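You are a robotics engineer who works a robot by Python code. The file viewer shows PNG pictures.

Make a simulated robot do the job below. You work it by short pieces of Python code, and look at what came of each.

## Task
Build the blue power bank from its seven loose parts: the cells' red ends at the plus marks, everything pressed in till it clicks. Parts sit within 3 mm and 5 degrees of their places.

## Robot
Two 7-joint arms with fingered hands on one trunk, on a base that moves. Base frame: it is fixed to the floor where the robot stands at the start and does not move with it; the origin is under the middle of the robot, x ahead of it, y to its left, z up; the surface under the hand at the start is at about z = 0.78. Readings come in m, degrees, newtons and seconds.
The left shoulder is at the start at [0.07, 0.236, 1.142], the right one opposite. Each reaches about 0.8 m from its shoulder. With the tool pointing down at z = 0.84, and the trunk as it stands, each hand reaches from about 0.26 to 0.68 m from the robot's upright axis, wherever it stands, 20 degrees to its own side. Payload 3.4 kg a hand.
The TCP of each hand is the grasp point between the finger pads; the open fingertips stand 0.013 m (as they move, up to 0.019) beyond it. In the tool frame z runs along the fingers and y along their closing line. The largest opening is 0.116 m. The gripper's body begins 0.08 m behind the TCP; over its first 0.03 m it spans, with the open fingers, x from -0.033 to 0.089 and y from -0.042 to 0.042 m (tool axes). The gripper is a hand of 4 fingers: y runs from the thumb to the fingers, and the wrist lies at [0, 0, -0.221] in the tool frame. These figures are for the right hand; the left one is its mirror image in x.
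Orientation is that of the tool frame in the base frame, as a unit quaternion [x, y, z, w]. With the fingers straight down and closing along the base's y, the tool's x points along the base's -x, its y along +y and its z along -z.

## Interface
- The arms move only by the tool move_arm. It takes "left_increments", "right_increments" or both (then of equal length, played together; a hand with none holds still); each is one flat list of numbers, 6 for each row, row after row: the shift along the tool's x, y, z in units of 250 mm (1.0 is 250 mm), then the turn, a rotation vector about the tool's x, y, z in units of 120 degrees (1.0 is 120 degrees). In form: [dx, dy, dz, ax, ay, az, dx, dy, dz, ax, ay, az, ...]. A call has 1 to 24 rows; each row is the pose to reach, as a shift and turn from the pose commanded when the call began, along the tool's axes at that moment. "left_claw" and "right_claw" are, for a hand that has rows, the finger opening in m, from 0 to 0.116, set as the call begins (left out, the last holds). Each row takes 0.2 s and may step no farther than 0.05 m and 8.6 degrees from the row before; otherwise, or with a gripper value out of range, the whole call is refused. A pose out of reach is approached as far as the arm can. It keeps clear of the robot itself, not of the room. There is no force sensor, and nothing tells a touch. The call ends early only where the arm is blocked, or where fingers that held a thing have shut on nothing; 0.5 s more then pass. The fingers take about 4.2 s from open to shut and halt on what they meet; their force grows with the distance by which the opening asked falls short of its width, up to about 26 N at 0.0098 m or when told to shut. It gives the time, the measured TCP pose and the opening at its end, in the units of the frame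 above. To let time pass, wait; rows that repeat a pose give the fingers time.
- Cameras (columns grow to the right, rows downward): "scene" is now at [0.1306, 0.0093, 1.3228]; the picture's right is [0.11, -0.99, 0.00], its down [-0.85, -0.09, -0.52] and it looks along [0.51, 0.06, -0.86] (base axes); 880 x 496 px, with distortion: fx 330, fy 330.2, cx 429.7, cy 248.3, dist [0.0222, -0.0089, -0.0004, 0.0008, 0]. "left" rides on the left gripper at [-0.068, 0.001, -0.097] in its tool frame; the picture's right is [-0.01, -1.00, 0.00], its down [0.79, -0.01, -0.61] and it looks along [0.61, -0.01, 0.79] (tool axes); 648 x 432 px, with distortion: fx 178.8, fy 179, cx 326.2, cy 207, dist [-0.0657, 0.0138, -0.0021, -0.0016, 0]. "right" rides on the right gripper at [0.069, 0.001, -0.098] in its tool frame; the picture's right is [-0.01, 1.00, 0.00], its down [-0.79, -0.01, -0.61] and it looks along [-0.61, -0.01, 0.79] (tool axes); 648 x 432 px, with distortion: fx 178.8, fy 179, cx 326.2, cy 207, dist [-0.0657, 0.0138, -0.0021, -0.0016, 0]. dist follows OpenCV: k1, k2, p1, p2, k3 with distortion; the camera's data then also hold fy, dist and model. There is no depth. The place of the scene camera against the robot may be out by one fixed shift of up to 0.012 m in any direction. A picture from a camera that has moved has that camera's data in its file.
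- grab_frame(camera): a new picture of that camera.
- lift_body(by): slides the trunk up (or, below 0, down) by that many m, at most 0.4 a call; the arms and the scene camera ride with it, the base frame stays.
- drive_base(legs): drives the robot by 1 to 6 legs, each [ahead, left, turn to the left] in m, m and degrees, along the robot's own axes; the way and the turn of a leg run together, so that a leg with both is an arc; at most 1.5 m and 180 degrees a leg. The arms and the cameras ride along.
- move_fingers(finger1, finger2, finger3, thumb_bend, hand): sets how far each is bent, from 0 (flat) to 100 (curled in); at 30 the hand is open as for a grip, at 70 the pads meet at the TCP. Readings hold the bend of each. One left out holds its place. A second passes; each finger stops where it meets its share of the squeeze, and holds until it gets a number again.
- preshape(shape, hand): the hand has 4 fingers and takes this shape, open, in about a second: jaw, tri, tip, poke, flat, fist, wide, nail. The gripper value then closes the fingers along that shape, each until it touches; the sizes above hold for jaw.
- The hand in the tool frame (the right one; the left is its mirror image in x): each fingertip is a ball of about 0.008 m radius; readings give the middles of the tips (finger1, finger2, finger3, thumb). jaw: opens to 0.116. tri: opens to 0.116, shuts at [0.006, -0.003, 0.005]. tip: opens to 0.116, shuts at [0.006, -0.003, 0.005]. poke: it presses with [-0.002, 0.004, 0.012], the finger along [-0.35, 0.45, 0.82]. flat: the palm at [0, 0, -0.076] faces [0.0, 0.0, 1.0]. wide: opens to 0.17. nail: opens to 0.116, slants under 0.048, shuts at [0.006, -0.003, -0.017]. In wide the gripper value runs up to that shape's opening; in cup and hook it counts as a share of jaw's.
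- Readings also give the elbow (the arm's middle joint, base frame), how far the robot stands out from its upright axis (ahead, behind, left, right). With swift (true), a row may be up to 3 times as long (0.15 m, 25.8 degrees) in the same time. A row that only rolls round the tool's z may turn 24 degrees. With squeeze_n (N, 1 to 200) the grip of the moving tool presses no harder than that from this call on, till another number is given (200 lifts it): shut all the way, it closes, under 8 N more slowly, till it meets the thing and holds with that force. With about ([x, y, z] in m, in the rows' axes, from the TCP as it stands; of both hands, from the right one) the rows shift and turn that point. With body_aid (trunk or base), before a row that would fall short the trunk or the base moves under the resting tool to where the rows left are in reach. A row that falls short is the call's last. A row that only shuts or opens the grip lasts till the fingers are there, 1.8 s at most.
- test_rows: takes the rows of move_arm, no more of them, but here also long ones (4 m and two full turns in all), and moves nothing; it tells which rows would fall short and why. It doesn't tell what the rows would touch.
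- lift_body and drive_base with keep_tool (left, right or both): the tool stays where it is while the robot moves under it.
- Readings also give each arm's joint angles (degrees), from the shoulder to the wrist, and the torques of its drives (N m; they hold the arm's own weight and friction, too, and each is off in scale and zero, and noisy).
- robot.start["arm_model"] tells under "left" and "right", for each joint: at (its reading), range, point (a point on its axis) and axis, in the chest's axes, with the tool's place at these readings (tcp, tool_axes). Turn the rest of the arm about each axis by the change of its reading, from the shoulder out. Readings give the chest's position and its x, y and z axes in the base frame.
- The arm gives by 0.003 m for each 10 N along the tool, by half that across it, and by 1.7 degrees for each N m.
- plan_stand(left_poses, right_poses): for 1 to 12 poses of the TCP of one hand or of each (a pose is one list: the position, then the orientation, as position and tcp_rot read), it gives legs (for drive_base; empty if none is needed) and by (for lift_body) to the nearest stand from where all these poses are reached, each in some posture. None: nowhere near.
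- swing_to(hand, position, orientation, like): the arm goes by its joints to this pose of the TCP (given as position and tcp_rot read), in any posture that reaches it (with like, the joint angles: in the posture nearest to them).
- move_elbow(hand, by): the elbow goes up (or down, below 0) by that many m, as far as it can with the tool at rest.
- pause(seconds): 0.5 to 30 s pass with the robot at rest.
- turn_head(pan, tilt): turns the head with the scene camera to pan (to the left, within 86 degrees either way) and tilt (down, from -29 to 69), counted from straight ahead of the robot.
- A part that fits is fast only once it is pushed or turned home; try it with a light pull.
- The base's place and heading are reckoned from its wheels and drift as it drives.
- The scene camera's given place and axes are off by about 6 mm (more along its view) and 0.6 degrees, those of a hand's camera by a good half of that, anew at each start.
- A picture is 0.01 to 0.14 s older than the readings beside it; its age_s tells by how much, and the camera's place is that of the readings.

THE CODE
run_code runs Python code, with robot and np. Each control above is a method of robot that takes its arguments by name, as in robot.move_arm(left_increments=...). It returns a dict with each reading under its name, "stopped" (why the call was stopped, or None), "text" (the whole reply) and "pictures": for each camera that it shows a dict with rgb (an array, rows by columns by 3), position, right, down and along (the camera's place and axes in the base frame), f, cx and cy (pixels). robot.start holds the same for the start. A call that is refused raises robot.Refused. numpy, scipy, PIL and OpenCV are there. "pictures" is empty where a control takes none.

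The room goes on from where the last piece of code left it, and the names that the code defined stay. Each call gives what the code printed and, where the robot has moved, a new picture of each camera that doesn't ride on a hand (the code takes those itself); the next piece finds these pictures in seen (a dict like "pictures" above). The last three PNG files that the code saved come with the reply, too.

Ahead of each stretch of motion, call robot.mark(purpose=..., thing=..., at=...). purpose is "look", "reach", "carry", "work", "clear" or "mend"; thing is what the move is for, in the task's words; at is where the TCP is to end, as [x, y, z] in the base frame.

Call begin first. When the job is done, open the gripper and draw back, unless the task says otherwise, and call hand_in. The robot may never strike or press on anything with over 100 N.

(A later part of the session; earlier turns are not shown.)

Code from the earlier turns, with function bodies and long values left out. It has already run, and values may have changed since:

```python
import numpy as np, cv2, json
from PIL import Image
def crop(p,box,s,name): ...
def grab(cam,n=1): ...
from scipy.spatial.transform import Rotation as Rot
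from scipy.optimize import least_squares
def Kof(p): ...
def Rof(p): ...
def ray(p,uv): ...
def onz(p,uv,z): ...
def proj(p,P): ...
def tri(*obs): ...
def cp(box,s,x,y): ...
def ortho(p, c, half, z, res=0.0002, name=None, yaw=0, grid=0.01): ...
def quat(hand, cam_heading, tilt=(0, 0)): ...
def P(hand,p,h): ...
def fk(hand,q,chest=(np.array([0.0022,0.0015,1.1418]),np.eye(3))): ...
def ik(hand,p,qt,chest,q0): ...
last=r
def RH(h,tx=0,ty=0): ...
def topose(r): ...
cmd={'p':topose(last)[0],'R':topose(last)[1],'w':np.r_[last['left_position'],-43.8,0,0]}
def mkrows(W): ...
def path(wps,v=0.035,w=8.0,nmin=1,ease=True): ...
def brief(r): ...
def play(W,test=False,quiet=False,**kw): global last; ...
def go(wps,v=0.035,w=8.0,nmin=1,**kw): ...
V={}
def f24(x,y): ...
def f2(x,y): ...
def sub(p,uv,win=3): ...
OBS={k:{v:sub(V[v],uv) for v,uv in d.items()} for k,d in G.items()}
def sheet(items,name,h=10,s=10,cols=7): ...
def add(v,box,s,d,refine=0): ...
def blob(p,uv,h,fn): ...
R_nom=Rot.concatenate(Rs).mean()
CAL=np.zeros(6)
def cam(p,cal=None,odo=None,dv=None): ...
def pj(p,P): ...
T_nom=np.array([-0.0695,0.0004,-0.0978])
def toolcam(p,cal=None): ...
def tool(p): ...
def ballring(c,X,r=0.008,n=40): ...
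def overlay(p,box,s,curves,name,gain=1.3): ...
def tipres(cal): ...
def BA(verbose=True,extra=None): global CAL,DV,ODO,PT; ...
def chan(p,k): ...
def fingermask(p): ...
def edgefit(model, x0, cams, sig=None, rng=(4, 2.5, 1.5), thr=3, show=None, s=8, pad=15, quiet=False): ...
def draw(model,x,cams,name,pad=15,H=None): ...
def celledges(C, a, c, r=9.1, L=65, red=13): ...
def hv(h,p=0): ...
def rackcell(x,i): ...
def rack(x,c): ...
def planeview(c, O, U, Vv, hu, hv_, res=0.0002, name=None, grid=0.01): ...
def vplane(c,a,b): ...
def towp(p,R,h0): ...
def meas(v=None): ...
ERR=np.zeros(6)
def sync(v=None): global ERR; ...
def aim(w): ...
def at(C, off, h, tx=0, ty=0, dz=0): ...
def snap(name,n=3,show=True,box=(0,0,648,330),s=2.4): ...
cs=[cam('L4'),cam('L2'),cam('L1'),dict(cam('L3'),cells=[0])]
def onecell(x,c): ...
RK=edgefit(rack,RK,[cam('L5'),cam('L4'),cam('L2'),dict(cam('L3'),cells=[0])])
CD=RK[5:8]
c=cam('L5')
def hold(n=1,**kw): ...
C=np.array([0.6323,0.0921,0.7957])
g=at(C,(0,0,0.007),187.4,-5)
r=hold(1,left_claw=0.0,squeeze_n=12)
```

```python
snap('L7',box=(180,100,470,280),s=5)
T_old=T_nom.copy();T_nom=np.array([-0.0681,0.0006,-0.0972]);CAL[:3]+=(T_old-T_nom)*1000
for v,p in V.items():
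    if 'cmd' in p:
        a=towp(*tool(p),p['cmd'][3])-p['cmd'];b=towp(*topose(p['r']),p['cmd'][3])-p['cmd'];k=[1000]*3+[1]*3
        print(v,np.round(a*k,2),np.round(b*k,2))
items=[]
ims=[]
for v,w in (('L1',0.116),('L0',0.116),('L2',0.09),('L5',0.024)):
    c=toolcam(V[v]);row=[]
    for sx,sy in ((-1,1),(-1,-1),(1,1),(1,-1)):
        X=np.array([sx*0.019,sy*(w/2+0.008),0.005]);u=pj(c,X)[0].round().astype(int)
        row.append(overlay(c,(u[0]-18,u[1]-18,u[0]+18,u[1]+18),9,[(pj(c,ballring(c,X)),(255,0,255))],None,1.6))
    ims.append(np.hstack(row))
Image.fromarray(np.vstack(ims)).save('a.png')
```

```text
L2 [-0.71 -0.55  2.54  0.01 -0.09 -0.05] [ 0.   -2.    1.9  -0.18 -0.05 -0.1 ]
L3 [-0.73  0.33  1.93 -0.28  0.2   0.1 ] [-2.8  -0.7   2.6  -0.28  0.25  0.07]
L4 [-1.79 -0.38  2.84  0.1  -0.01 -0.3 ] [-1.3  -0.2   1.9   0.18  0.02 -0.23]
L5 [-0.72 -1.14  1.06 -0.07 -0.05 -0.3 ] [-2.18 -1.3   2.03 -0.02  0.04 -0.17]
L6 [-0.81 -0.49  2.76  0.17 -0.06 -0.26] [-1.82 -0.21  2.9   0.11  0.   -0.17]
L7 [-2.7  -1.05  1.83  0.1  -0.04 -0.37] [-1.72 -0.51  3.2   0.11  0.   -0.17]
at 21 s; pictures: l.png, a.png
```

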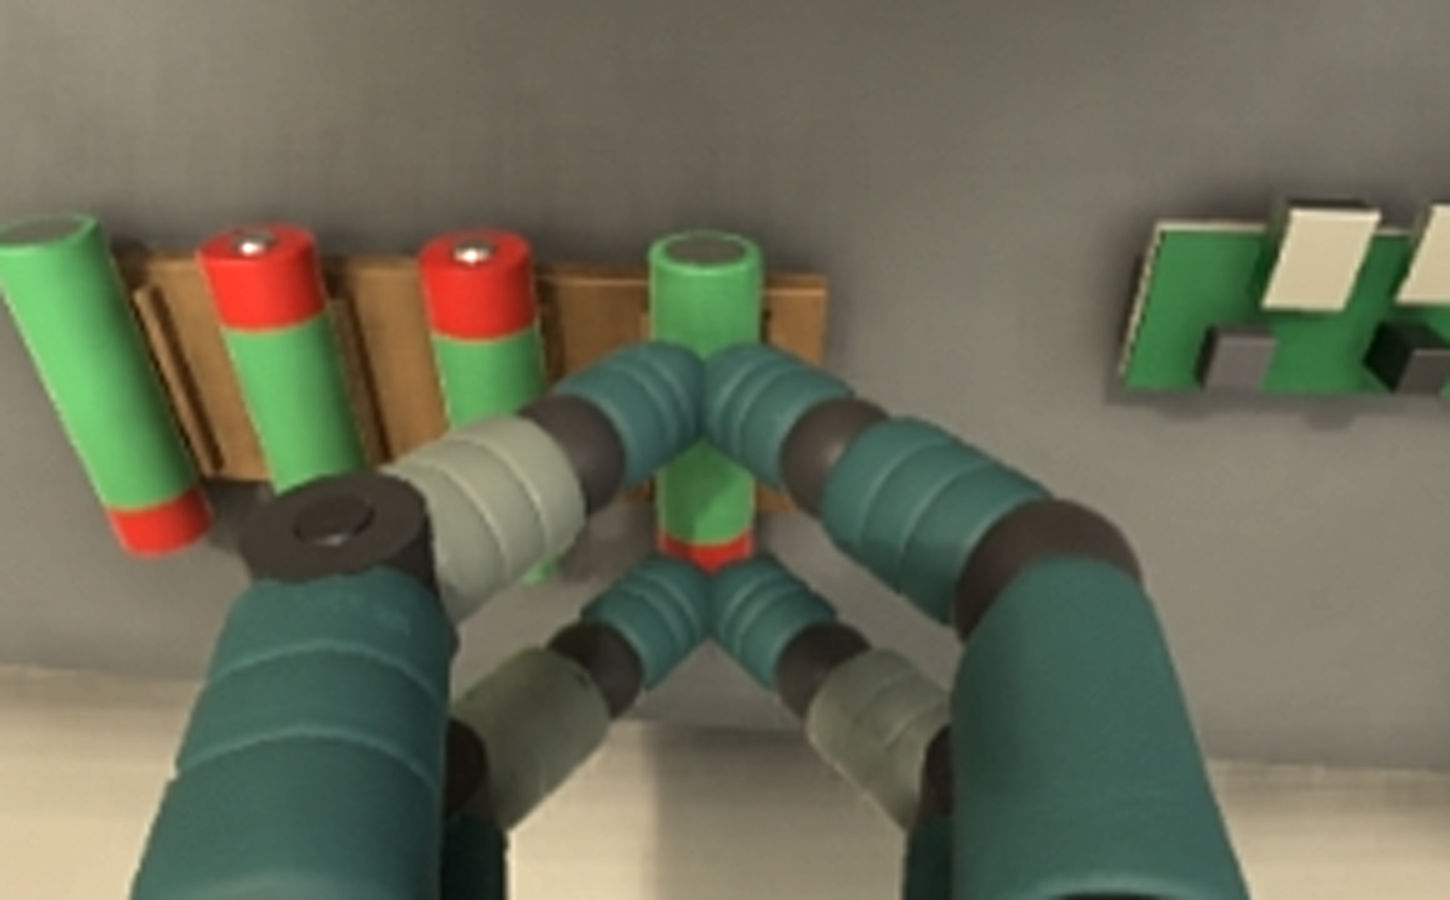

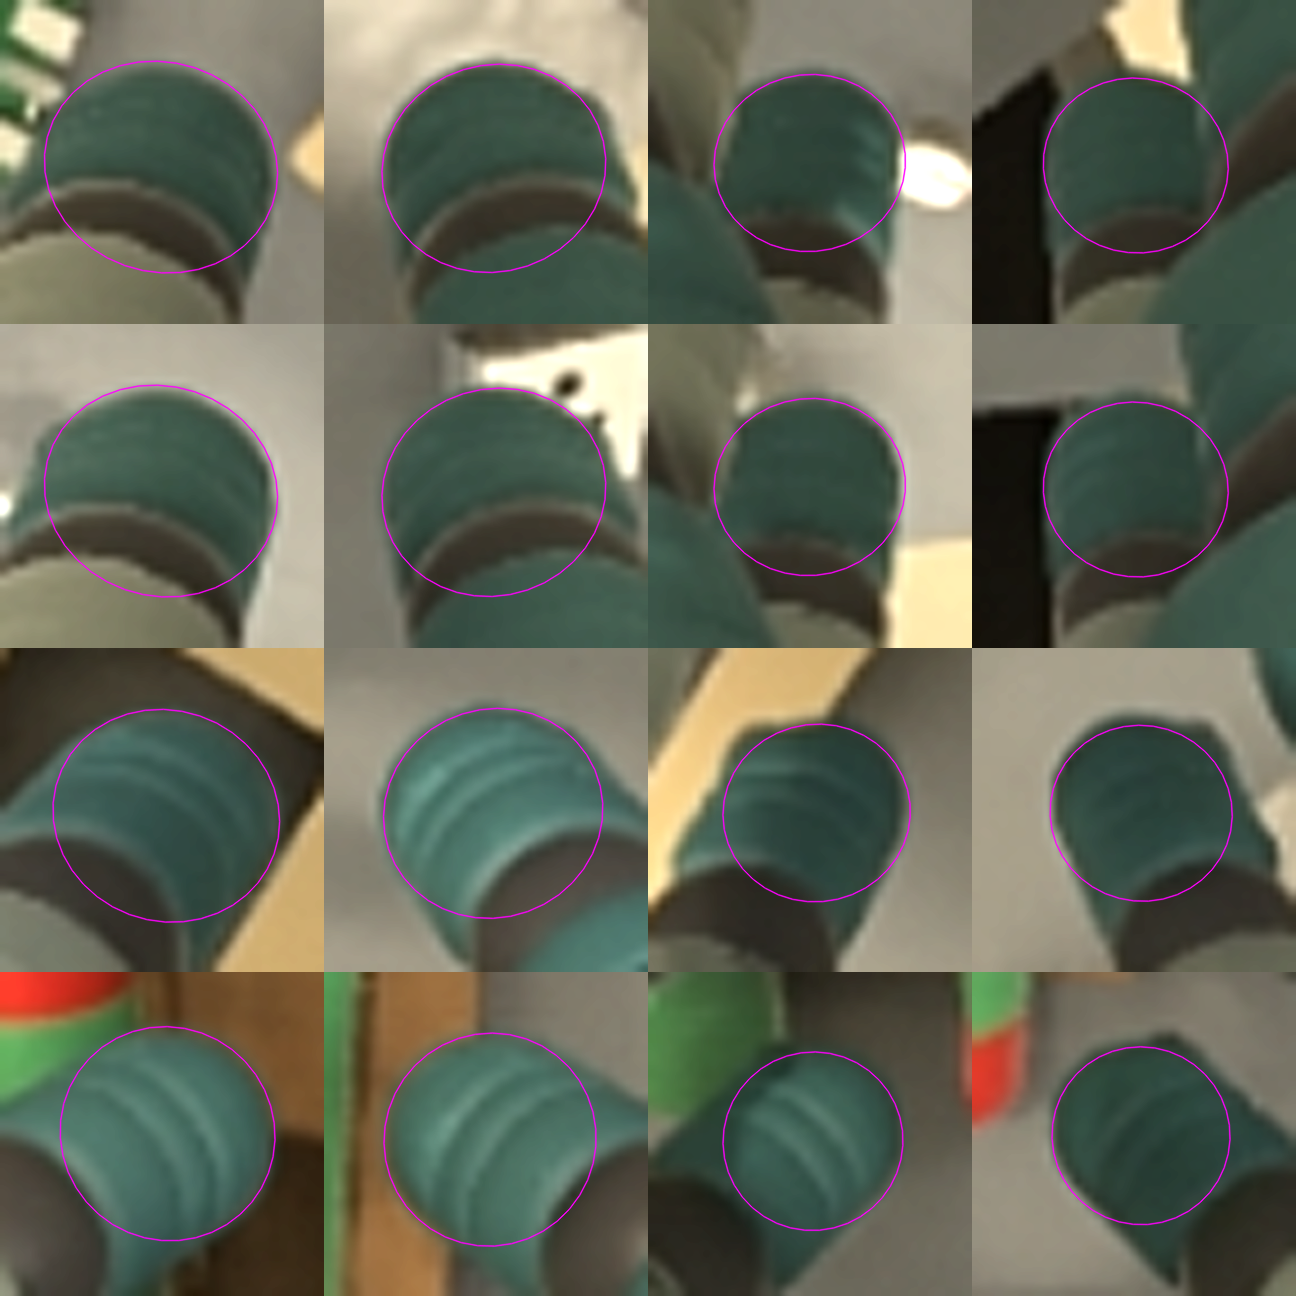

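```python
DD=np.zeros(6)
def cmd2true(w,D=None):
    D=DD if D is None else D
    Q=Rot.from_rotvec(D[3:],degrees=True);c0=np.array([0.58,0.2,0.83]);return Q.apply(np.array(w[:3])-c0)+c0+D[:3]/1000,Q*RH(*w[3:])
def aim(w):
    w=np.array(list(w)+[0]*(6-len(w)),float)
    Q=Rot.from_rotvec(DD[3:],degrees=True);c0=np.array([0.58,0.2,0.83]);return towp(Q.inv().apply(w[:3]-c0-DD[:3]/1000)+c0,Q.inv()*RH(*w[3:]),w[3])
def rawtool(p):
    if 'raw' not in p: p['raw']={k:np.array(p[k]) for k in ('position','right','down','along')}
    return tool(p['raw'])
def fitD(vs):
    global DD
    def f(D):
        res=[]
        for v in vs:
            a,R=cmd2true(V[v]['cmd'],D)
            for b,S in (rawtool(V[v]),topose(V[v]['r'])): res+=[(b-a)*1000/.6,(S*R.inv()).as_rotvec(degrees=True)/.12]
        return np.concatenate(res)
    r=least_squares(f,DD);DD=r.x;print('DD',DD,'rms',np.sqrt((r.fun.reshape(-1,6)**2).mean(0))*[.6,.6,.6,.12,.12,.12])
def fuse(v,wc=3):
    p=V[v];L=[rawtool(p),topose(p['r'])];w=[1,1]
    if 'cmd' in p and wc: L.append(cmd2true(p['cmd']));w.append(wc)
    a=np.average([l[0] for l in L],0,w);R=Rot.concatenate([l[1] for l in L]).mean(w);M=(R*R_nom).as_matrix()
    p.update(position=a+R.apply(T_nom),right=M[:,0],down=M[:,1],along=M[:,2])
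fitD(['L2','L3','L4','L5','L6','L7'])
for v in V: fuse(v)
b=(180,100)
add('L5',b,5,{'pRfr':(1362,197),'pRbr':(1323,304),'pRbl':(1413,306),'Bfr':(1217,222),'Bbr':(1172,391)})
add('L6',b,5,{'pRfr':(1440,254),'pRbr':(1387,375),'Bfr':(1268,281),'Bbr':(1209,463)})
add('L7',b,5,{'pRfr':(1293,208),'pRfl':(1381,211),'pRbr':(1262,308),'pRbl':(1342,311),'Bfr':(1161,232),'Bbr':(1124,387)})
add('L5',b,5,{'rackFL':(832,520),'rackNL':(852,287)});add('L7',b,5,{'rackNL':(828,292)});add('L4',(0,0),2.4,{'rackNL':(889,353)})
add('L2',(0,0),2.4,{'rackFL':(833,547)});add('L3',(0,0),2.4,{'rackFL':(749,530)})
for k in('rackFL','rackNL'):OBS.pop(k)
BA(('B','pR','TinFP'))
RK=edgefit(rack,RK,[cam('L5'),cam('L4'),cam('L2'),dict(cam('L3'),cells=[0]),cam('L6'),cam('L7'),cam('L1')]);CD=RK[5:8]
RK2=edgefit(rack,RK,[cam('L5'),cam('L4'),cam('L6'),cam('L7')])
draw(rack,RK2,[cam('L6')],'a.png',H=1400)
print(tool('L6')[0])
```

```text
DD [-1.4692 -0.6786  2.3684  0.002   0.1545 -0.0093] rms [0.8058 0.5859 0.5994 0.0906 0.1591 0.1582]
CAL [-9.5273 -2.016  -4.5418 -0.0987  0.5217 -0.0546] [0.5782 0.4415 0.774  0.1431 0.1169 0.1614] ODO [ 1.4346 -2.2989 -1.3231] cost 43.64694389007402
L0 [ 0.   -0.    0.15 -0.02  0.    0.  ] rms 0.2
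L1 [ 0.03  0.07  0.07  0.05 -0.   -0.03] rms 0.09
L2 [ 0.06  0.01 -0.52  0.06  0.    0.03] rms 0.18
L3 [ 0.09 -0.17  0.29  0.01 -0.05 -0.11] rms 0.16
L4 [-0.21 -0.02 -0.02 -0.05  0.02  0.13] rms 0.13
L5 [ 0.05  0.1   0.07  0.02 -0.01 -0.01] rms 0.15
L6 [ 0.04  0.07 -0.05  0.01 -0.    0.01] rms 0.16
L7 [-0.08 -0.06 -0.08 -0.02  0.01  0.01] rms 0.14
pRfl [0.5731 0.185  0.8004] [0.4 0.4 0.9] 0.2
pRfr [0.5752 0.1723 0.8003] [0.4 0.4 0.9] 0.3
pRbl [0.5882 0.1878 0.8002] [0.4 0.4 0.9] 0.3
pRbr [0.5903 0.1749 0.8005] [0.4 0.4 0.9] 0.3
Bbl [0.5957 0.2463 0.7937] [0.5 0.5 1. ] 0.4
Bbr [0.6102 0.1625 0.7945] [0.4 0.4 0.9] 0.2
Bfl [0.5694 0.2417 0.7934] [0.5 0.5 0.9] 0.5
Bfr [0.5839 0.1581 0.7936] [0.4 0.4 0.9] 0.2
TinFP [0.5418 0.3105 0.7908] [0.7 0.5 1. ] 0.5
fit [635.91  55.18 796.75   7.17  37.48   9.19  62.36  11.27] sd [0.07 0.04 0.1  0.06 0.03 0.03 0.13 0.08] n [147, 171, 197, 45, 127, 121, 187] med 0.32
fit [636.89  54.81 794.49   7.12  37.78   9.55  63.03  11.44] sd [0.16 0.07 0.26 0.07 0.07 0.06 0.19 0.1 ] n [152, 166, 150, 132] med 0.42
[0.6301 0.0934 0.8047]
at 21 s; pictures: a.png
```

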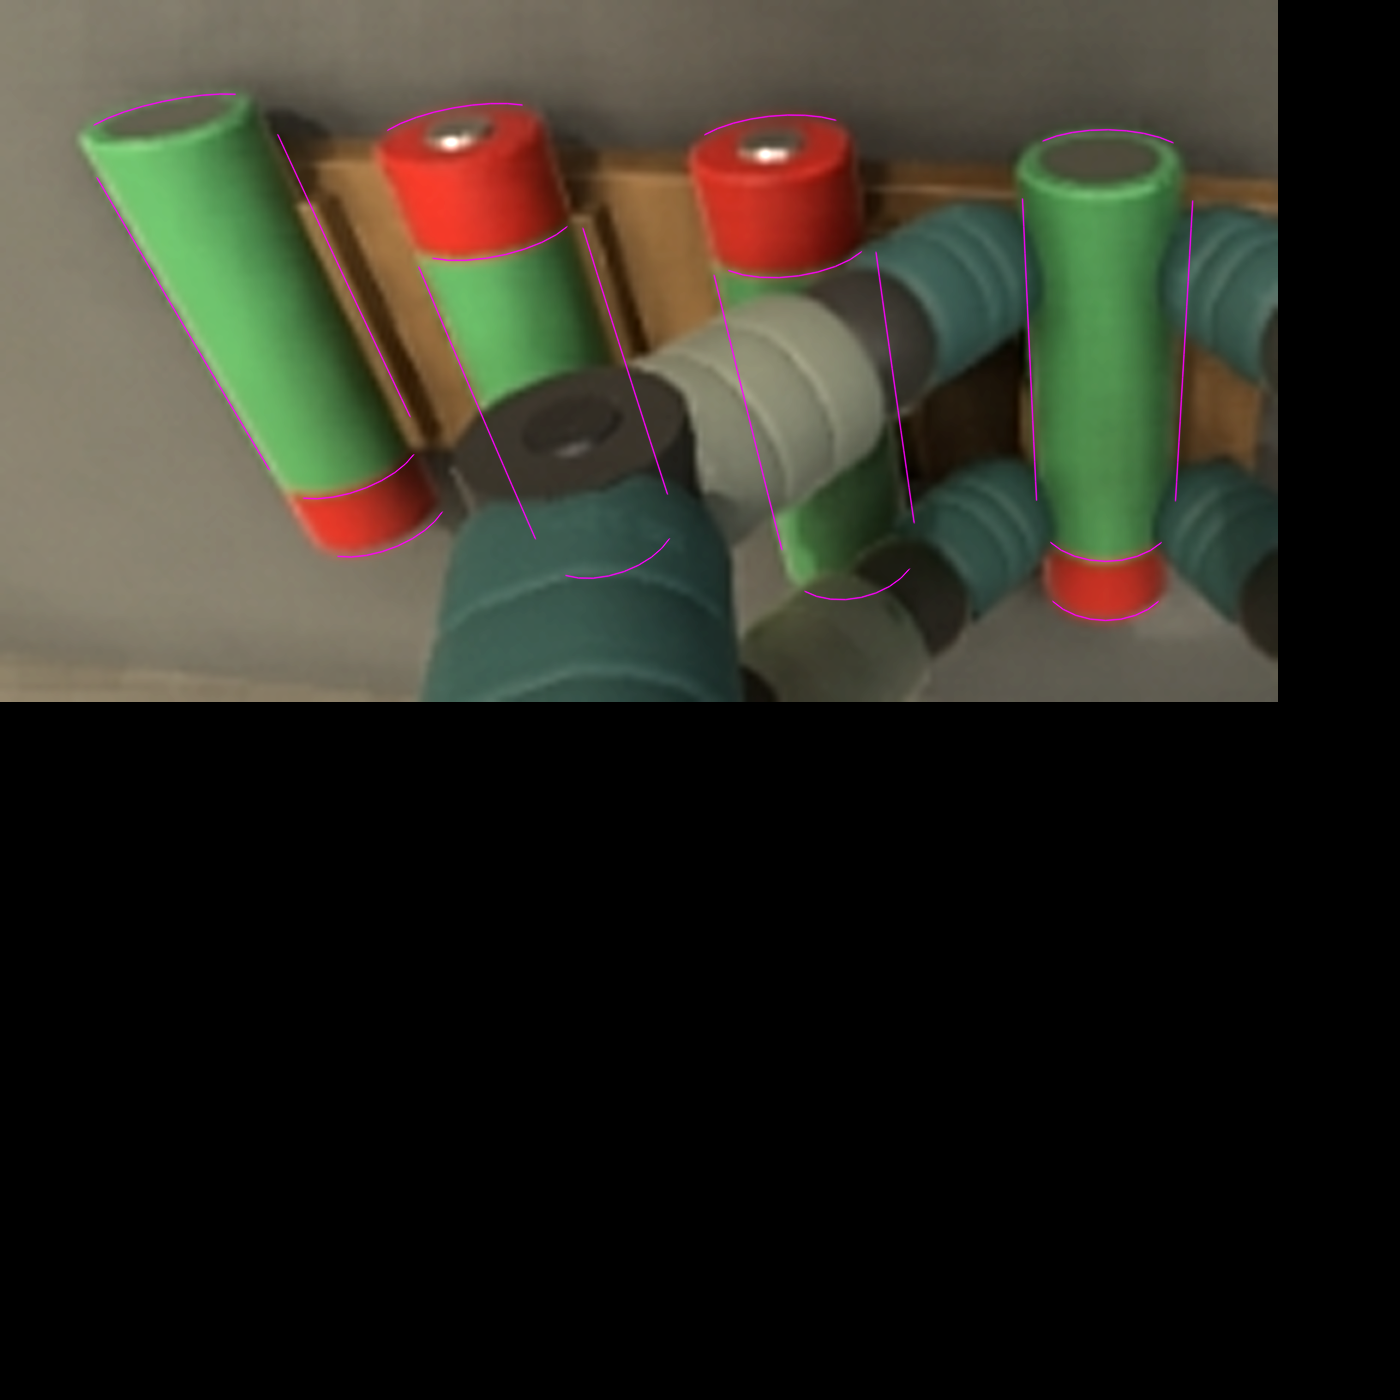

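```python
def celledges(C,a,c,r=9.1,L=65,red=13):
    r/=1000;L/=1000;red/=1000
    d=c['position']-C;al=d@a;d=d-al*a;D=np.linalg.norm(d);d/=D;b=np.cross(a,d);th=np.arccos(r/D);E=[]
    for sg in(-1,1):
        n=d*np.cos(th)+sg*b*np.sin(th)
        E.append((C+r*n+np.outer(np.linspace(-L/2+.003,L/2-red-.003,14),a),-n,c.get('side','g'),1))
        E.append((C+r*n+np.outer(np.linspace(L/2-red+.002,L/2-.002,4),a),-n,'r',1))
    t=np.linspace(-1.1,1.1,11);N=np.outer(np.cos(t),d)+np.outer(np.sin(t),b)
    E.append((C+a*(L/2-red)+r*N,-a,'g',1))
    E.append((C-a*L/2+r*N*(1 if al>-L/2 else -1),a,c.get('side','g'),1))
    E.append((C+a*L/2+r*N*(1 if al<L/2 else -1),-a,'r',1))
    return E
RK=edgefit(rack,RK,[cam('L5'),cam('L4'),cam('L2'),dict(cam('L3'),cells=[0]),cam('L6'),cam('L7'),cam('L1')]);CD=RK[5:8]
RK2=edgefit(rack,RK,[cam('L5'),cam('L4'),cam('L6'),cam('L7')])
draw(rack,RK,[cam('L6')],'a.png',H=1400)
b=(180,100)
print('end1',tri((cam('L5'),cp(b,5,724,247)),(cam('L6'),cp(b,5,701,309)),(cam('L7'),cp(b,5,706,249)),(cam('L3'),f24(660,485))))
print('end4',tri((cam('L4'),f24(536,334)),(cam('L7'),cp(b,5,42,232)),(cam('L1'),f2(500,155))))
for i in range(4): print(rackcell(RK,i),rackcell(RK2,i))
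```

```text
fit [635.71  55.27 797.51   7.19  37.46   8.68  62.68  11.75] sd [0.06 0.03 0.08 0.05 0.03 0.03 0.12 0.07] n [204, 220, 253, 58, 165, 156, 258] med 0.29
fit [636.16  55.04 796.5    7.17  37.66   8.73  63.1   11.91] sd [0.12 0.05 0.18 0.05 0.05 0.03 0.16 0.08] n [208, 221, 190, 153] med 0.31
end1 (array([0.5994, 0.0881, 0.7971]), [array([-0.1, -0.1]), array([ 0.8, -0.4]), array([-0.3,  1.2]), array([-0.4, -0.4])])
end4 (array([ 0.6143, -0.0237,  0.797 ]), [array([-1.5,  0.1]), array([1.5, 0.5]), array([0.2, 0.4])])
[0.631  0.0924 0.7975] [0.6315 0.0924 0.7965]
[0.6357 0.0553 0.7975] [0.6362 0.055  0.7965]
[0.6404 0.0181 0.7975] [0.6409 0.0177 0.7965]
[ 0.6451 -0.0191  0.7975] [ 0.6456 -0.0197  0.7965]
at 21 s; pictures: a.png
```

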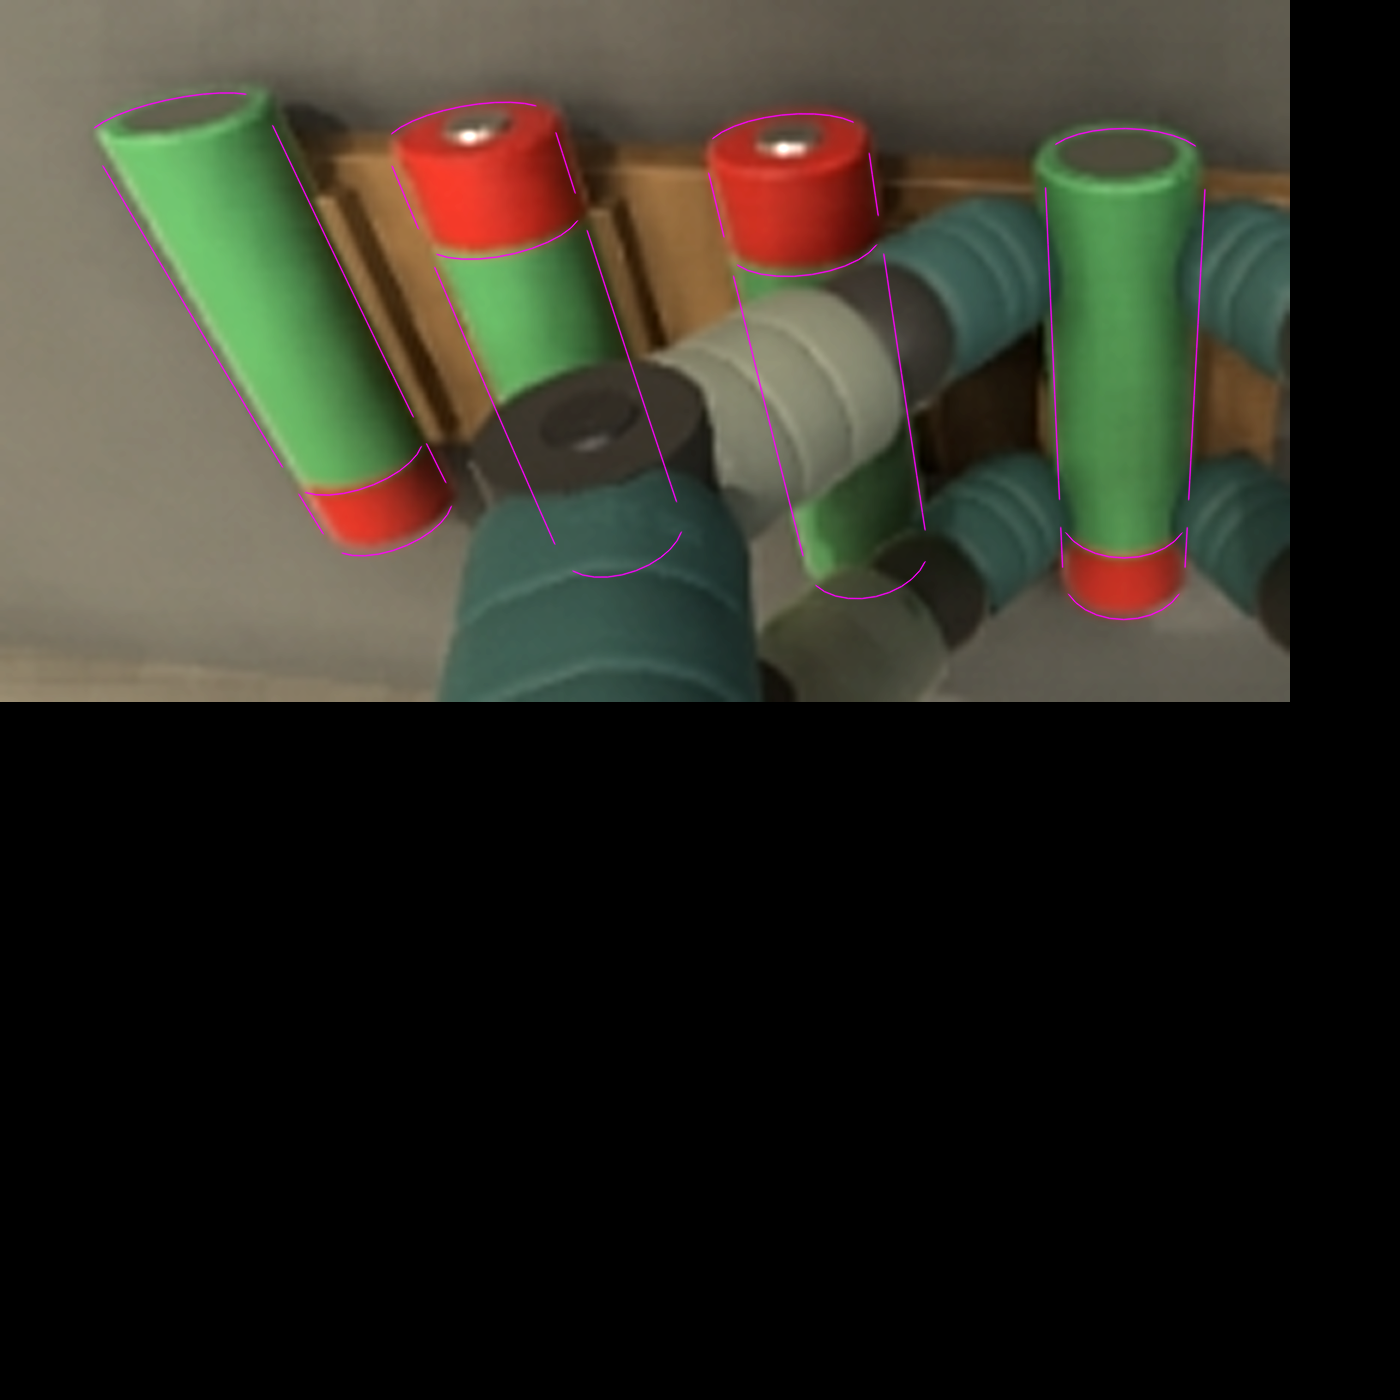

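```python
def snap(name,n=3,show=True,box=(0,0,648,330),s=2.4,wc=3):
    grab('left',1);p=grab('left',n);p['r']={k:v for k,v in last.items() if k!='pictures'};p['cmd']=cmd['w'].copy();V[name]=p
    w0=towp(*cmd2true(p['cmd']),p['cmd'][3]);k=[1000]*3+[1]*3
    print(name,'aim',w0,'cam',np.round((towp(*rawtool(p),w0[3])-w0)*k,1),'read',np.round((towp(*topose(last),w0[3])-w0)*k,1));fuse(name,wc)
    if show: overlay(p,box,s,[],show if isinstance(show,str) else 'l.png')
    return p
def brief(r):
    w0=towp(*cmd2true(cmd['w']),cmd['w'][3])
    print('t',r['time_s'],r['stopped'],r['left_position'],'err',np.round((towp(*topose(r),w0[3])-w0)*([1000]*3+[1]*3),1),'w',r['left_width'],'j7',r['left_joint angles'][6],'tq',r['left_joint torques'])
def here(): return towp(*cmd2true(cmd['w']),cmd['w'][3])
C=np.array([0.6315,0.0929,0.7957])
g=at(C,(0,0,0.0045),187.3,-3)
robot.mark(purpose='mend',thing='first cell',at=list(g[:3]))
go([aim(g+[0,0,0.018,0,0,0]),aim(g)],v=0.006,left_claw=0.022)
r=hold(1,left_claw=0.0,squeeze_n=10);print(r['left_fingertips'],r['left_bend'])
snap('L8',box=(180,100,470,280),s=5,show='a.png')
```

```text
t 23.6 None [0.6314, 0.0927, 0.8015] err [-0.1 -0.4  1.3  0.3 -0.1  0. ] w 0.0228 j7 141.1 tq [8.97, 11.95, 3.81, -1.0, -0.04, -0.21, -0.01]
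t 24.1 None [0.6314, 0.0927, 0.8017] err [-0.1 -0.4  1.5  0.3 -0.1  0. ] w 0.0205 j7 141.0 tq [8.01, 11.3, 3.77, -1.4, -0.1, -0.14, -0.05]
[[-0.0194, 0.0136, 0.0031], [0.0188, 0.0154, 0.0042], [0.0189, -0.0134, 0.0034], [-0.0186, -0.0153, 0.0035]] [66.0, 66.0, 66.0, 63.0]
L8 aim [  0.6315   0.0931   0.8002 187.3     -3.       0.    ] cam [ 2.  -0.3  1.7  0.4 -0.2  0.2] read [-0.1 -0.4  1.5  0.3 -0.1  0. ]
at 25 s; pictures: scene, a.png
```

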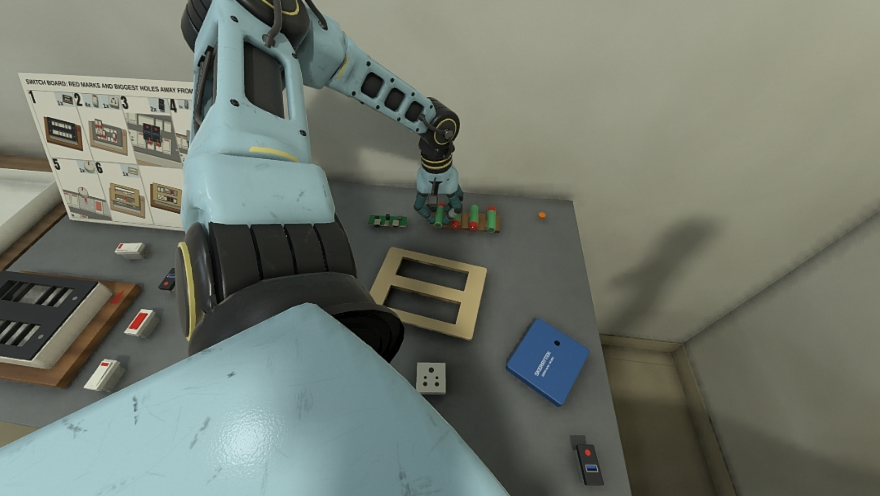

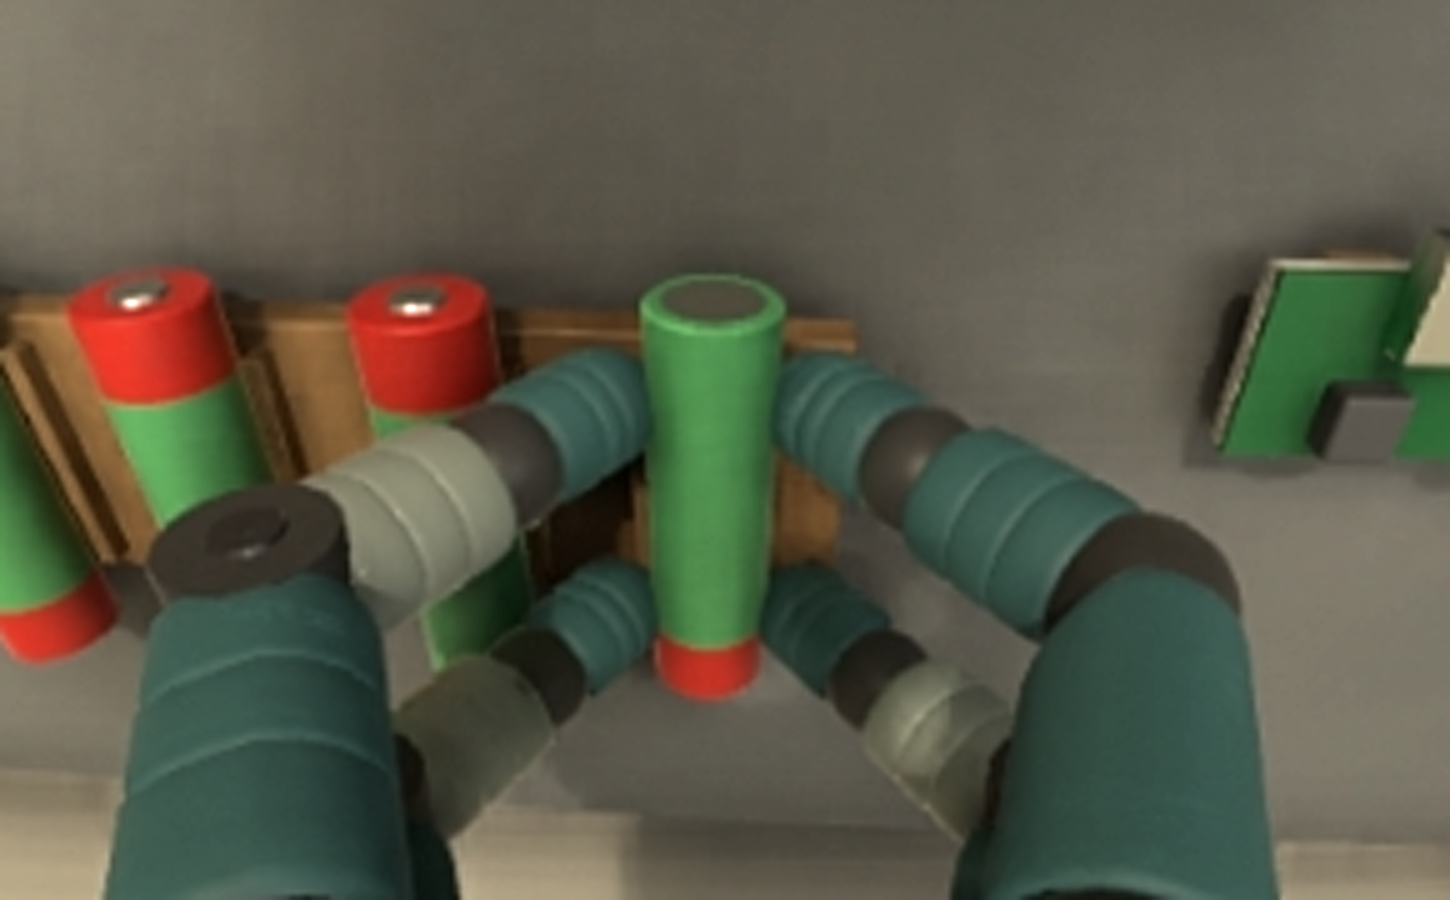

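```python
robot.mark(purpose='carry',thing='first cell',at=[0.53,0.382,0.805])
r=go([cmd['w']+[0,0,0.012,0,0,0],cmd['w']+[-0.002,0.001,0.024,0,1,0]],v=0.007,squeeze_n=7);print(r['left_fingertips'],r['left_bend'])
snap('L9',box=(180,100,470,280),s=5);
```

```text
t 26.5 None [0.6292, 0.0945, 0.8234] err [-0.3  0.4 -0.8  0.3 -0.2 -0.1] w 0.0201 j7 141.2 tq [10.85, 14.57, 4.77, -1.28, 0.1, 0.09, -0.06]
[[-0.0194, 0.0148, 0.0027], [0.0192, 0.0149, 0.0036], [0.0188, -0.0148, 0.0034], [-0.0186, -0.0166, 0.0038]] [66.0, 66.0, 66.0, 63.0]
L9 aim [  0.6295   0.0941   0.8242 187.3     -2.       0.    ] cam [ 0.   0.8 -1.5  0.3 -0.3 -0.1] read [-0.3  0.4 -0.8  0.3 -0.2 -0.1]
at 27 s; pictures: scene, l.png
```

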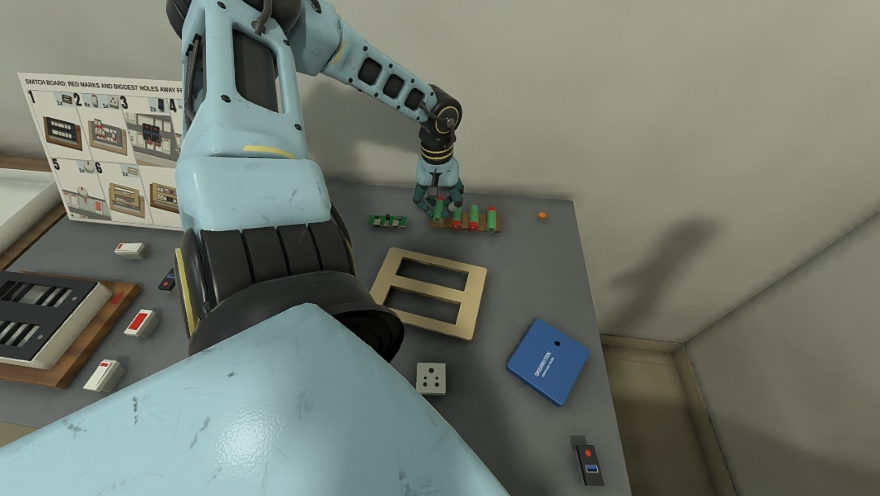

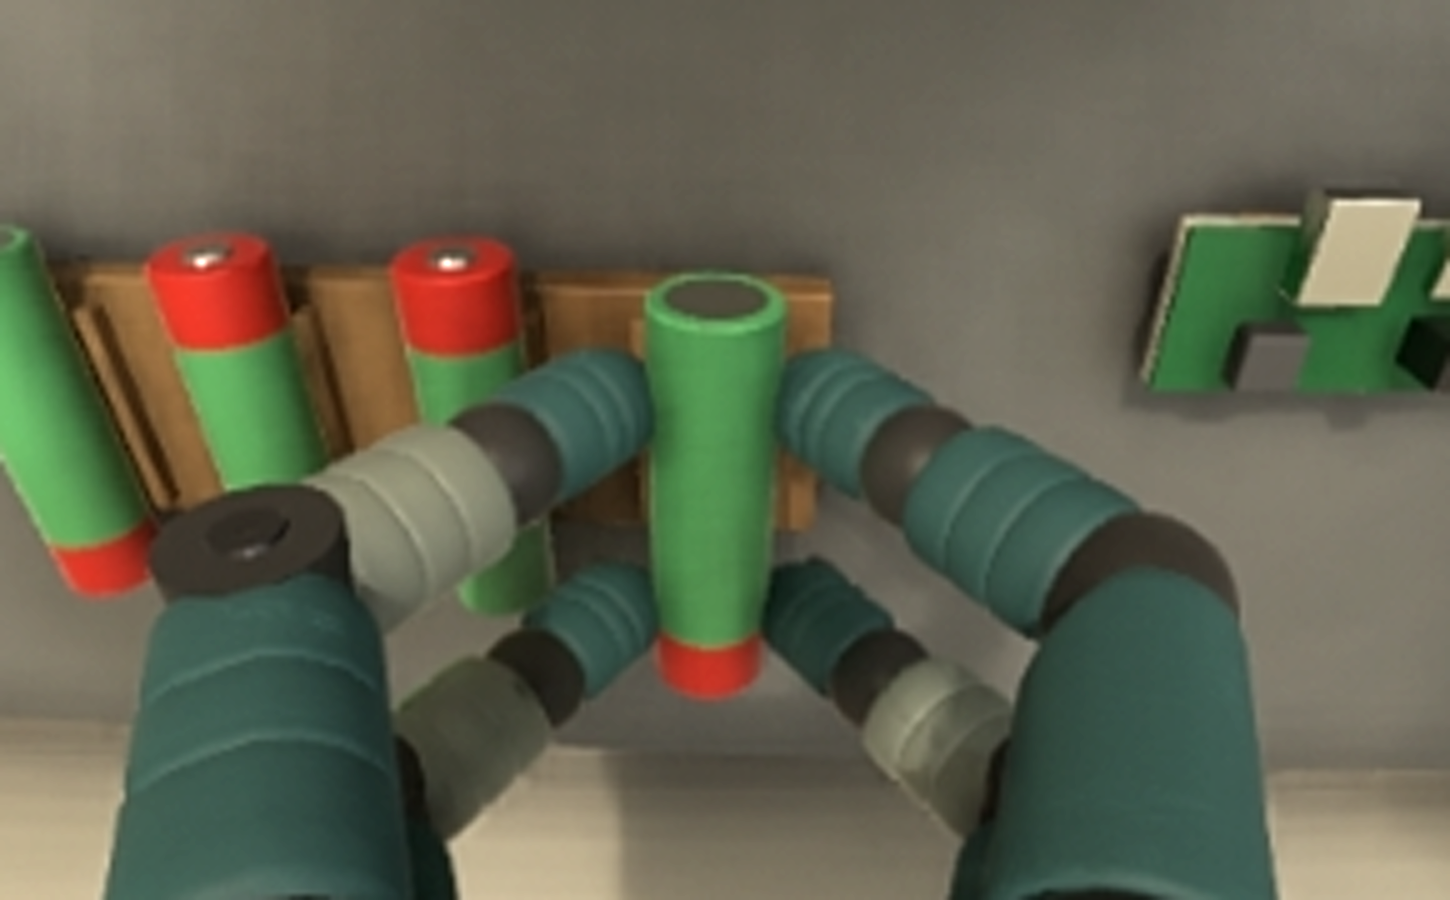

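```python
r=go([aim((0.612,0.17,0.855,175)),aim((0.555,0.335,0.852,125))])
snap('L10',show='a.png')
r=go([aim((0.530,0.382,0.828,73.5))],v=0.02)
snap('L11');
```

```text
t 29.4 None [0.5531, 0.3354, 0.8514] err [-1.9  0.4 -0.6  0.1 -0.1 -0.1] w 0.0197 j7 40.8 tq [0.32, 15.78, 4.15, -1.71, -0.12, 0.04, -0.05]
L10 aim [  0.555   0.335   0.852 125.     -0.     -0.   ] cam [-0.2  0.9 -0.8  0.2 -0.2 -0.2] read [-1.9  0.4 -0.6  0.1 -0.1 -0.1]
t 31.5 None [0.5285, 0.3832, 0.8264] err [-1.5  1.2 -1.6  0.2  0.2 -0. ] w 0.0197 j7 -15.5 tq [-2.02, 13.66, 4.34, -1.5, -0.17, -0.05, -0.03]
L11 aim [ 0.53   0.382  0.828 73.5    0.    -0.   ] cam [-2.   2.  -1.   0.2  0.1 -0. ] read [-1.5  1.2 -1.6  0.2  0.2 -0. ]
at 31 s; pictures: scene, a.png, l.png
```

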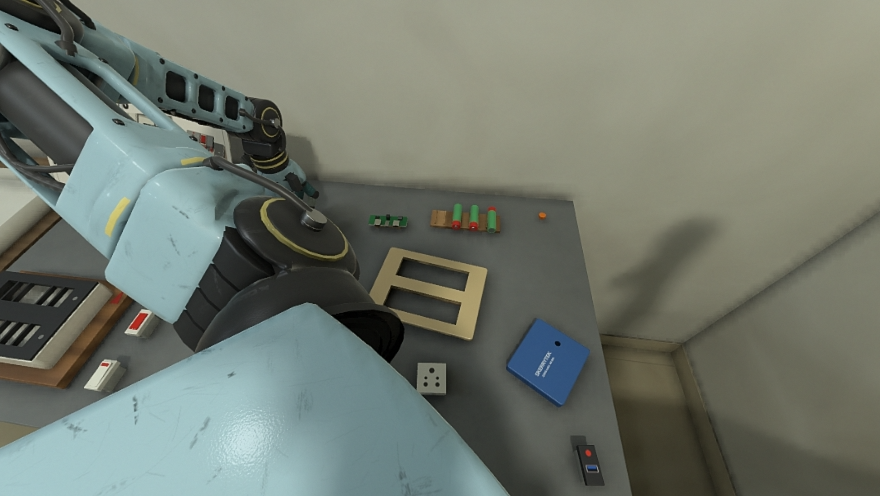

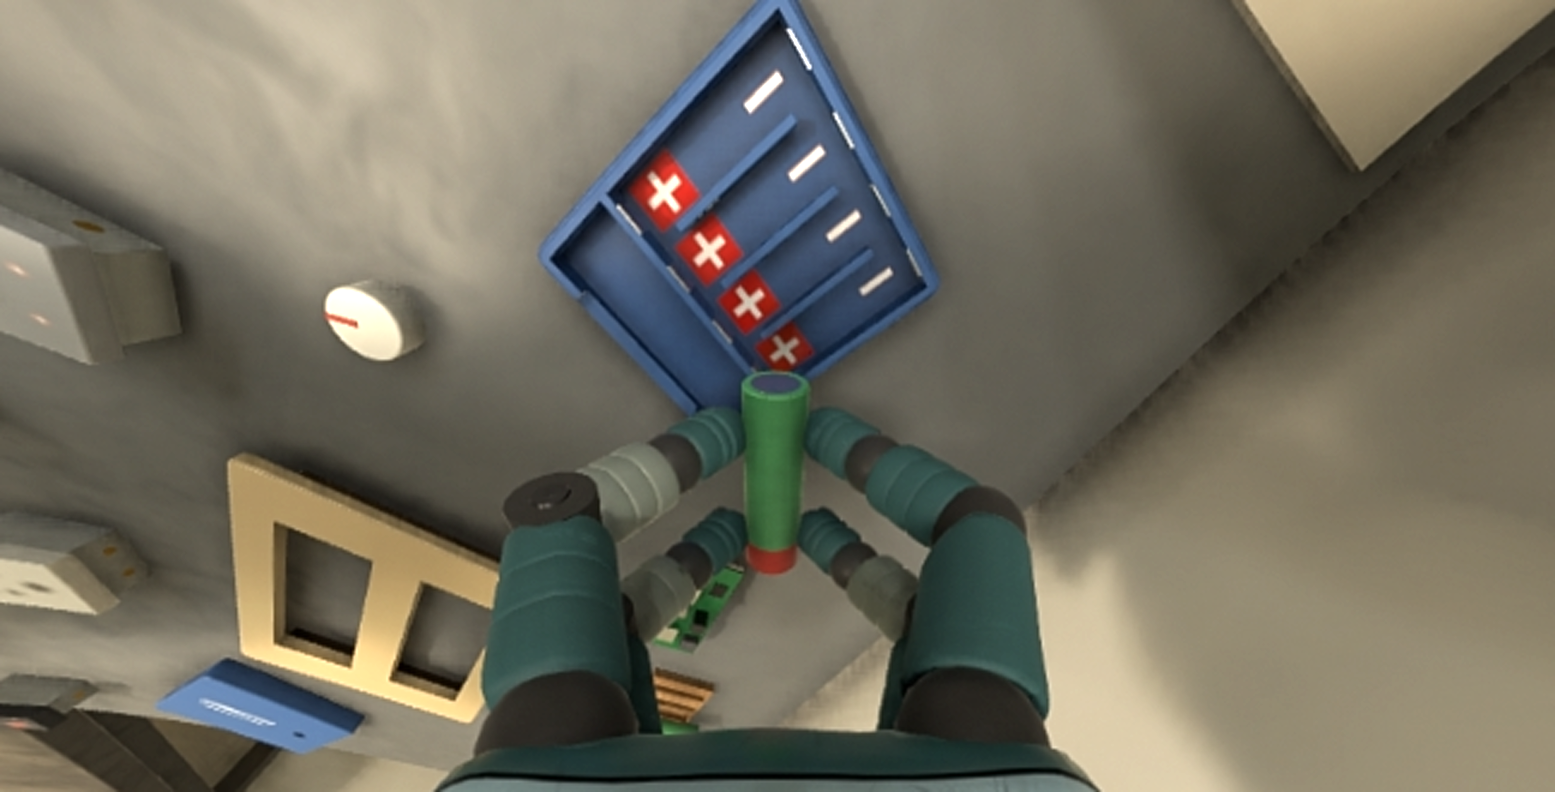

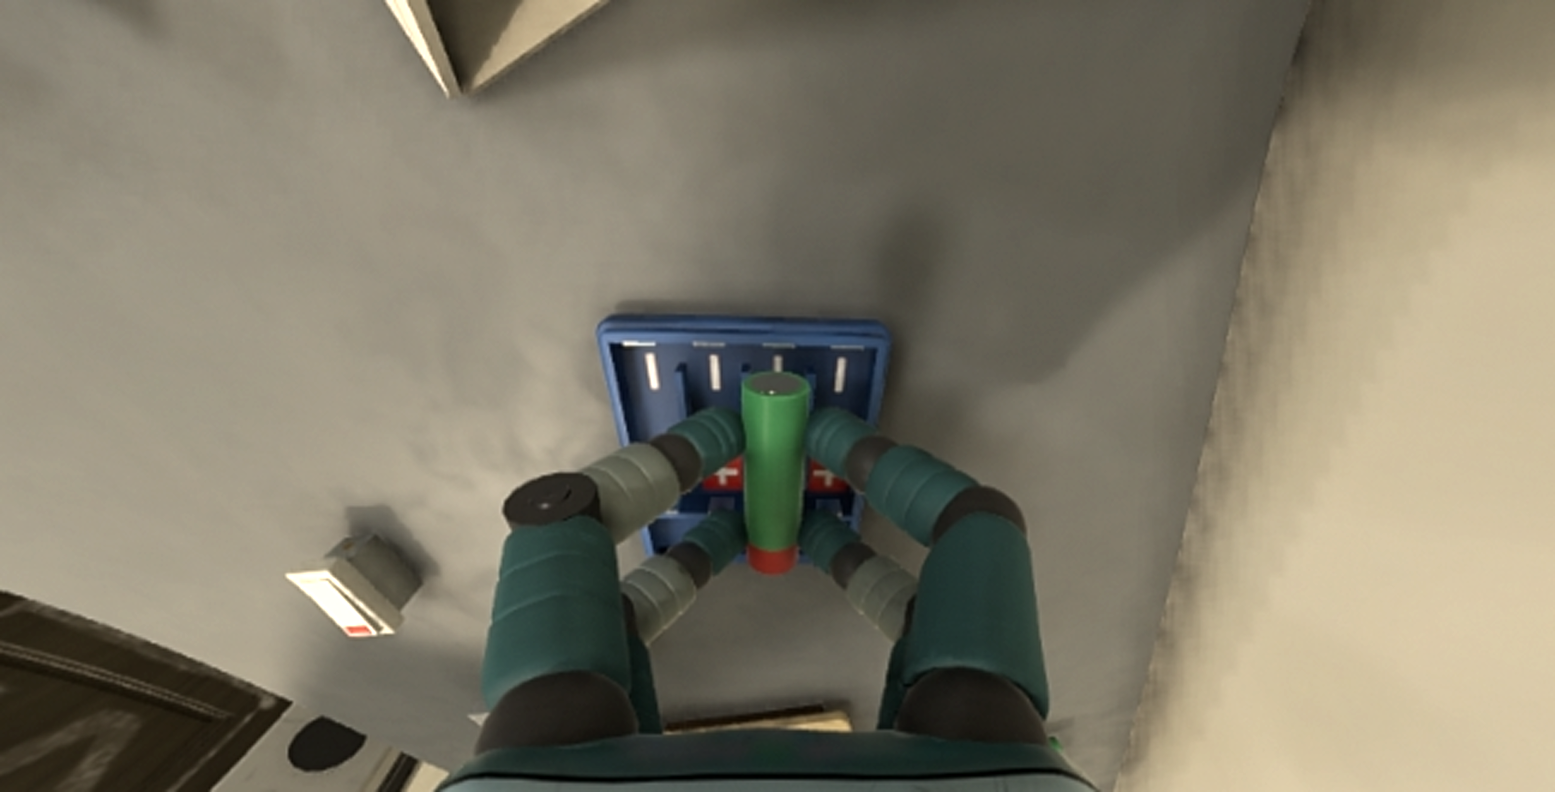

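```python
fitD(['L9','L10','L11'])
for v in ('L9','L10','L11'): fuse(v,2)
wh=lambda a:a[...,1]
def cen(v,uv,hx,hy=None):
    # centroid of a white mark
    p=V[v];hy=hy or hx;x,y=int(round(uv[0])),int(round(uv[1]));a=cv2.resize(p['rgb'][y-hy:y+hy+1,x-hx:x+hx+1,1],None,fx=6,fy=6,interpolation=cv2.INTER_CUBIC).astype(float)
    c0=a[hy*6-3:hy*6+9,hx*6-3:hx*6+9].max();m=(a>(c0+np.percentile(a,35))/2).astype(np.uint8);n,lab,st,ce=cv2.connectedComponentsWithStats(m)
    i=1+np.argmin(np.linalg.norm(ce[1:]-[hx*6+3,hy*6+3],axis=1));return (ce[i]+.5)/6-.5+[x-hx,y-hy]
for k,uv in {'Tm1':(763,92),'Tm2':(806,163),'Tm3':(843,226),'Tm4':(876,281),'Tp1':(664,191),'Tp2':(709,250),'Tp3':(749,302),'Tp4':(784,349)}.items(): OBS.setdefault(k,{})['L10']=cen('L10',f24(*uv),12)
for k,uv in {'Tm1':(653,371),'Tm2':(715,372),'Tm4':(840,374)}.items(): OBS[k]['L11']=cen('L11',f24(*uv),6,9)
for k,uv in {'Tp3':(514,404),'Tp2':(500,560),'Tp1':(487,703),'Tm2':(258,481),'Tm1':(255,632),'Tp4':(527,237),'Tm4':(266,143),'Tm3':(261,319)}.items(): OBS[k]['L0']=cp((215,0),10,*uv)
for k,uv in {'w2NL':(274,521),'w2FL':(372,563),'w1NL':(423,583),'w2NR':(273,645),'w2FR':(352,668),'w1NR':(392,680),'w1FR':(455,700)}.items(): OBS[k]['L10']=sub(V['L10'],f24(*uv))
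OBS['hole']['L10']=blob(V['L10'],f24(299,735),5,lambda a:-a[...,2])
BA(('T',))
overlay(V['L10'],(215,0,400,180),7,[],'a.png',1.4);overlay(V['L11'],(240,120,380,250),9,[],'l.png',1.4);
```

```text
DD [-2.1841  0.2995  1.3626 -0.0454  0.2057  0.207 ] rms [0.5868 0.6658 0.3712 0.1297 0.1302 0.051 ]
CAL [-9.6773 -2.1462 -4.8368 -0.0744  0.5598 -0.0325] [0.4596 0.359  0.7158 0.1073 0.0785 0.1041] ODO [ 0.6292 -0.6191 -1.3837] cost 52.00210879537329
L0 [ 0.   -0.    0.28 -0.01 -0.   -0.  ] rms 0.19
L1 [-0.01  0.02  0.06  0.02  0.01 -0.02] rms 0.11
L10 [-0.13 -0.09  0.16 -0.06  0.05  0.16] rms 0.09
L11 [ 0.17 -0.19 -0.02 -0.03 -0.03  0.02] rms 0.07
L2 [-0.08  0.23 -0.69  0.11  0.   -0.03] rms 0.19
L3 [ 0.09 -0.01  0.13  0.05 -0.05 -0.14] rms 0.16
L4 [-0.18 -0.04 -0.06 -0.05  0.02  0.07] rms 0.13
L5 [ 0.1   0.09  0.07  0.02 -0.01 -0.02] rms 0.16
L6 [ 0.07  0.05 -0.07  0.   -0.01  0.  ] rms 0.17
L7 [-0.03 -0.05 -0.07 -0.02  0.01  0.01] rms 0.14
TinFP [0.5418 0.3113 0.7909] [0.4 0.5 0.9] 0.5
TlipI [0.528  0.3141 0.7916] [0.4 0.6 1.1] 0.0
TlipO [0.5273 0.3117 0.7906] [0.4 0.5 0.9] 0.4
TdivB [0.5494 0.3375 0.7941] [0.4 0.6 1.1] 0.6
TdivC [0.55   0.34   0.7946] [0.4 0.6 1.1] 0.4
Tm4 [0.5572 0.3957 0.781 ] [0.4 0.4 0.9] 0.2
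Tm3 [0.5358 0.4021 0.7809] [0.5 0.4 0.9] 0.1
TinFM [0.57   0.4055 0.7901] [0.5 0.8 1.2] 0.2
Trib3p [0.5337 0.3565 0.7892] [0.4 0.8 1.2] 0.2
Trib3m [0.5474 0.4027 0.7888] [0.5 0.8 1.2] 0.2
Tp4 [0.5449 0.355  0.7812] [0.4 0.4 1. ] 0.2
Tm1 [0.4932 0.4149 0.7811] [0.5 0.4 1.1] 0.1
Tm2 [0.5146 0.4086 0.7812] [0.5 0.4 1.1] 0.1
Tp1 [0.4813 0.3745 0.7809] [0.5 0.5 1.5] 0.0
Tp2 [0.5023 0.368  0.7808] [0.5 0.5 1.5] 0.1
Tp3 [0.5237 0.3614 0.7805] [0.5 0.5 1.5] 0.2
at 31 s; pictures: a.png, l.png
```

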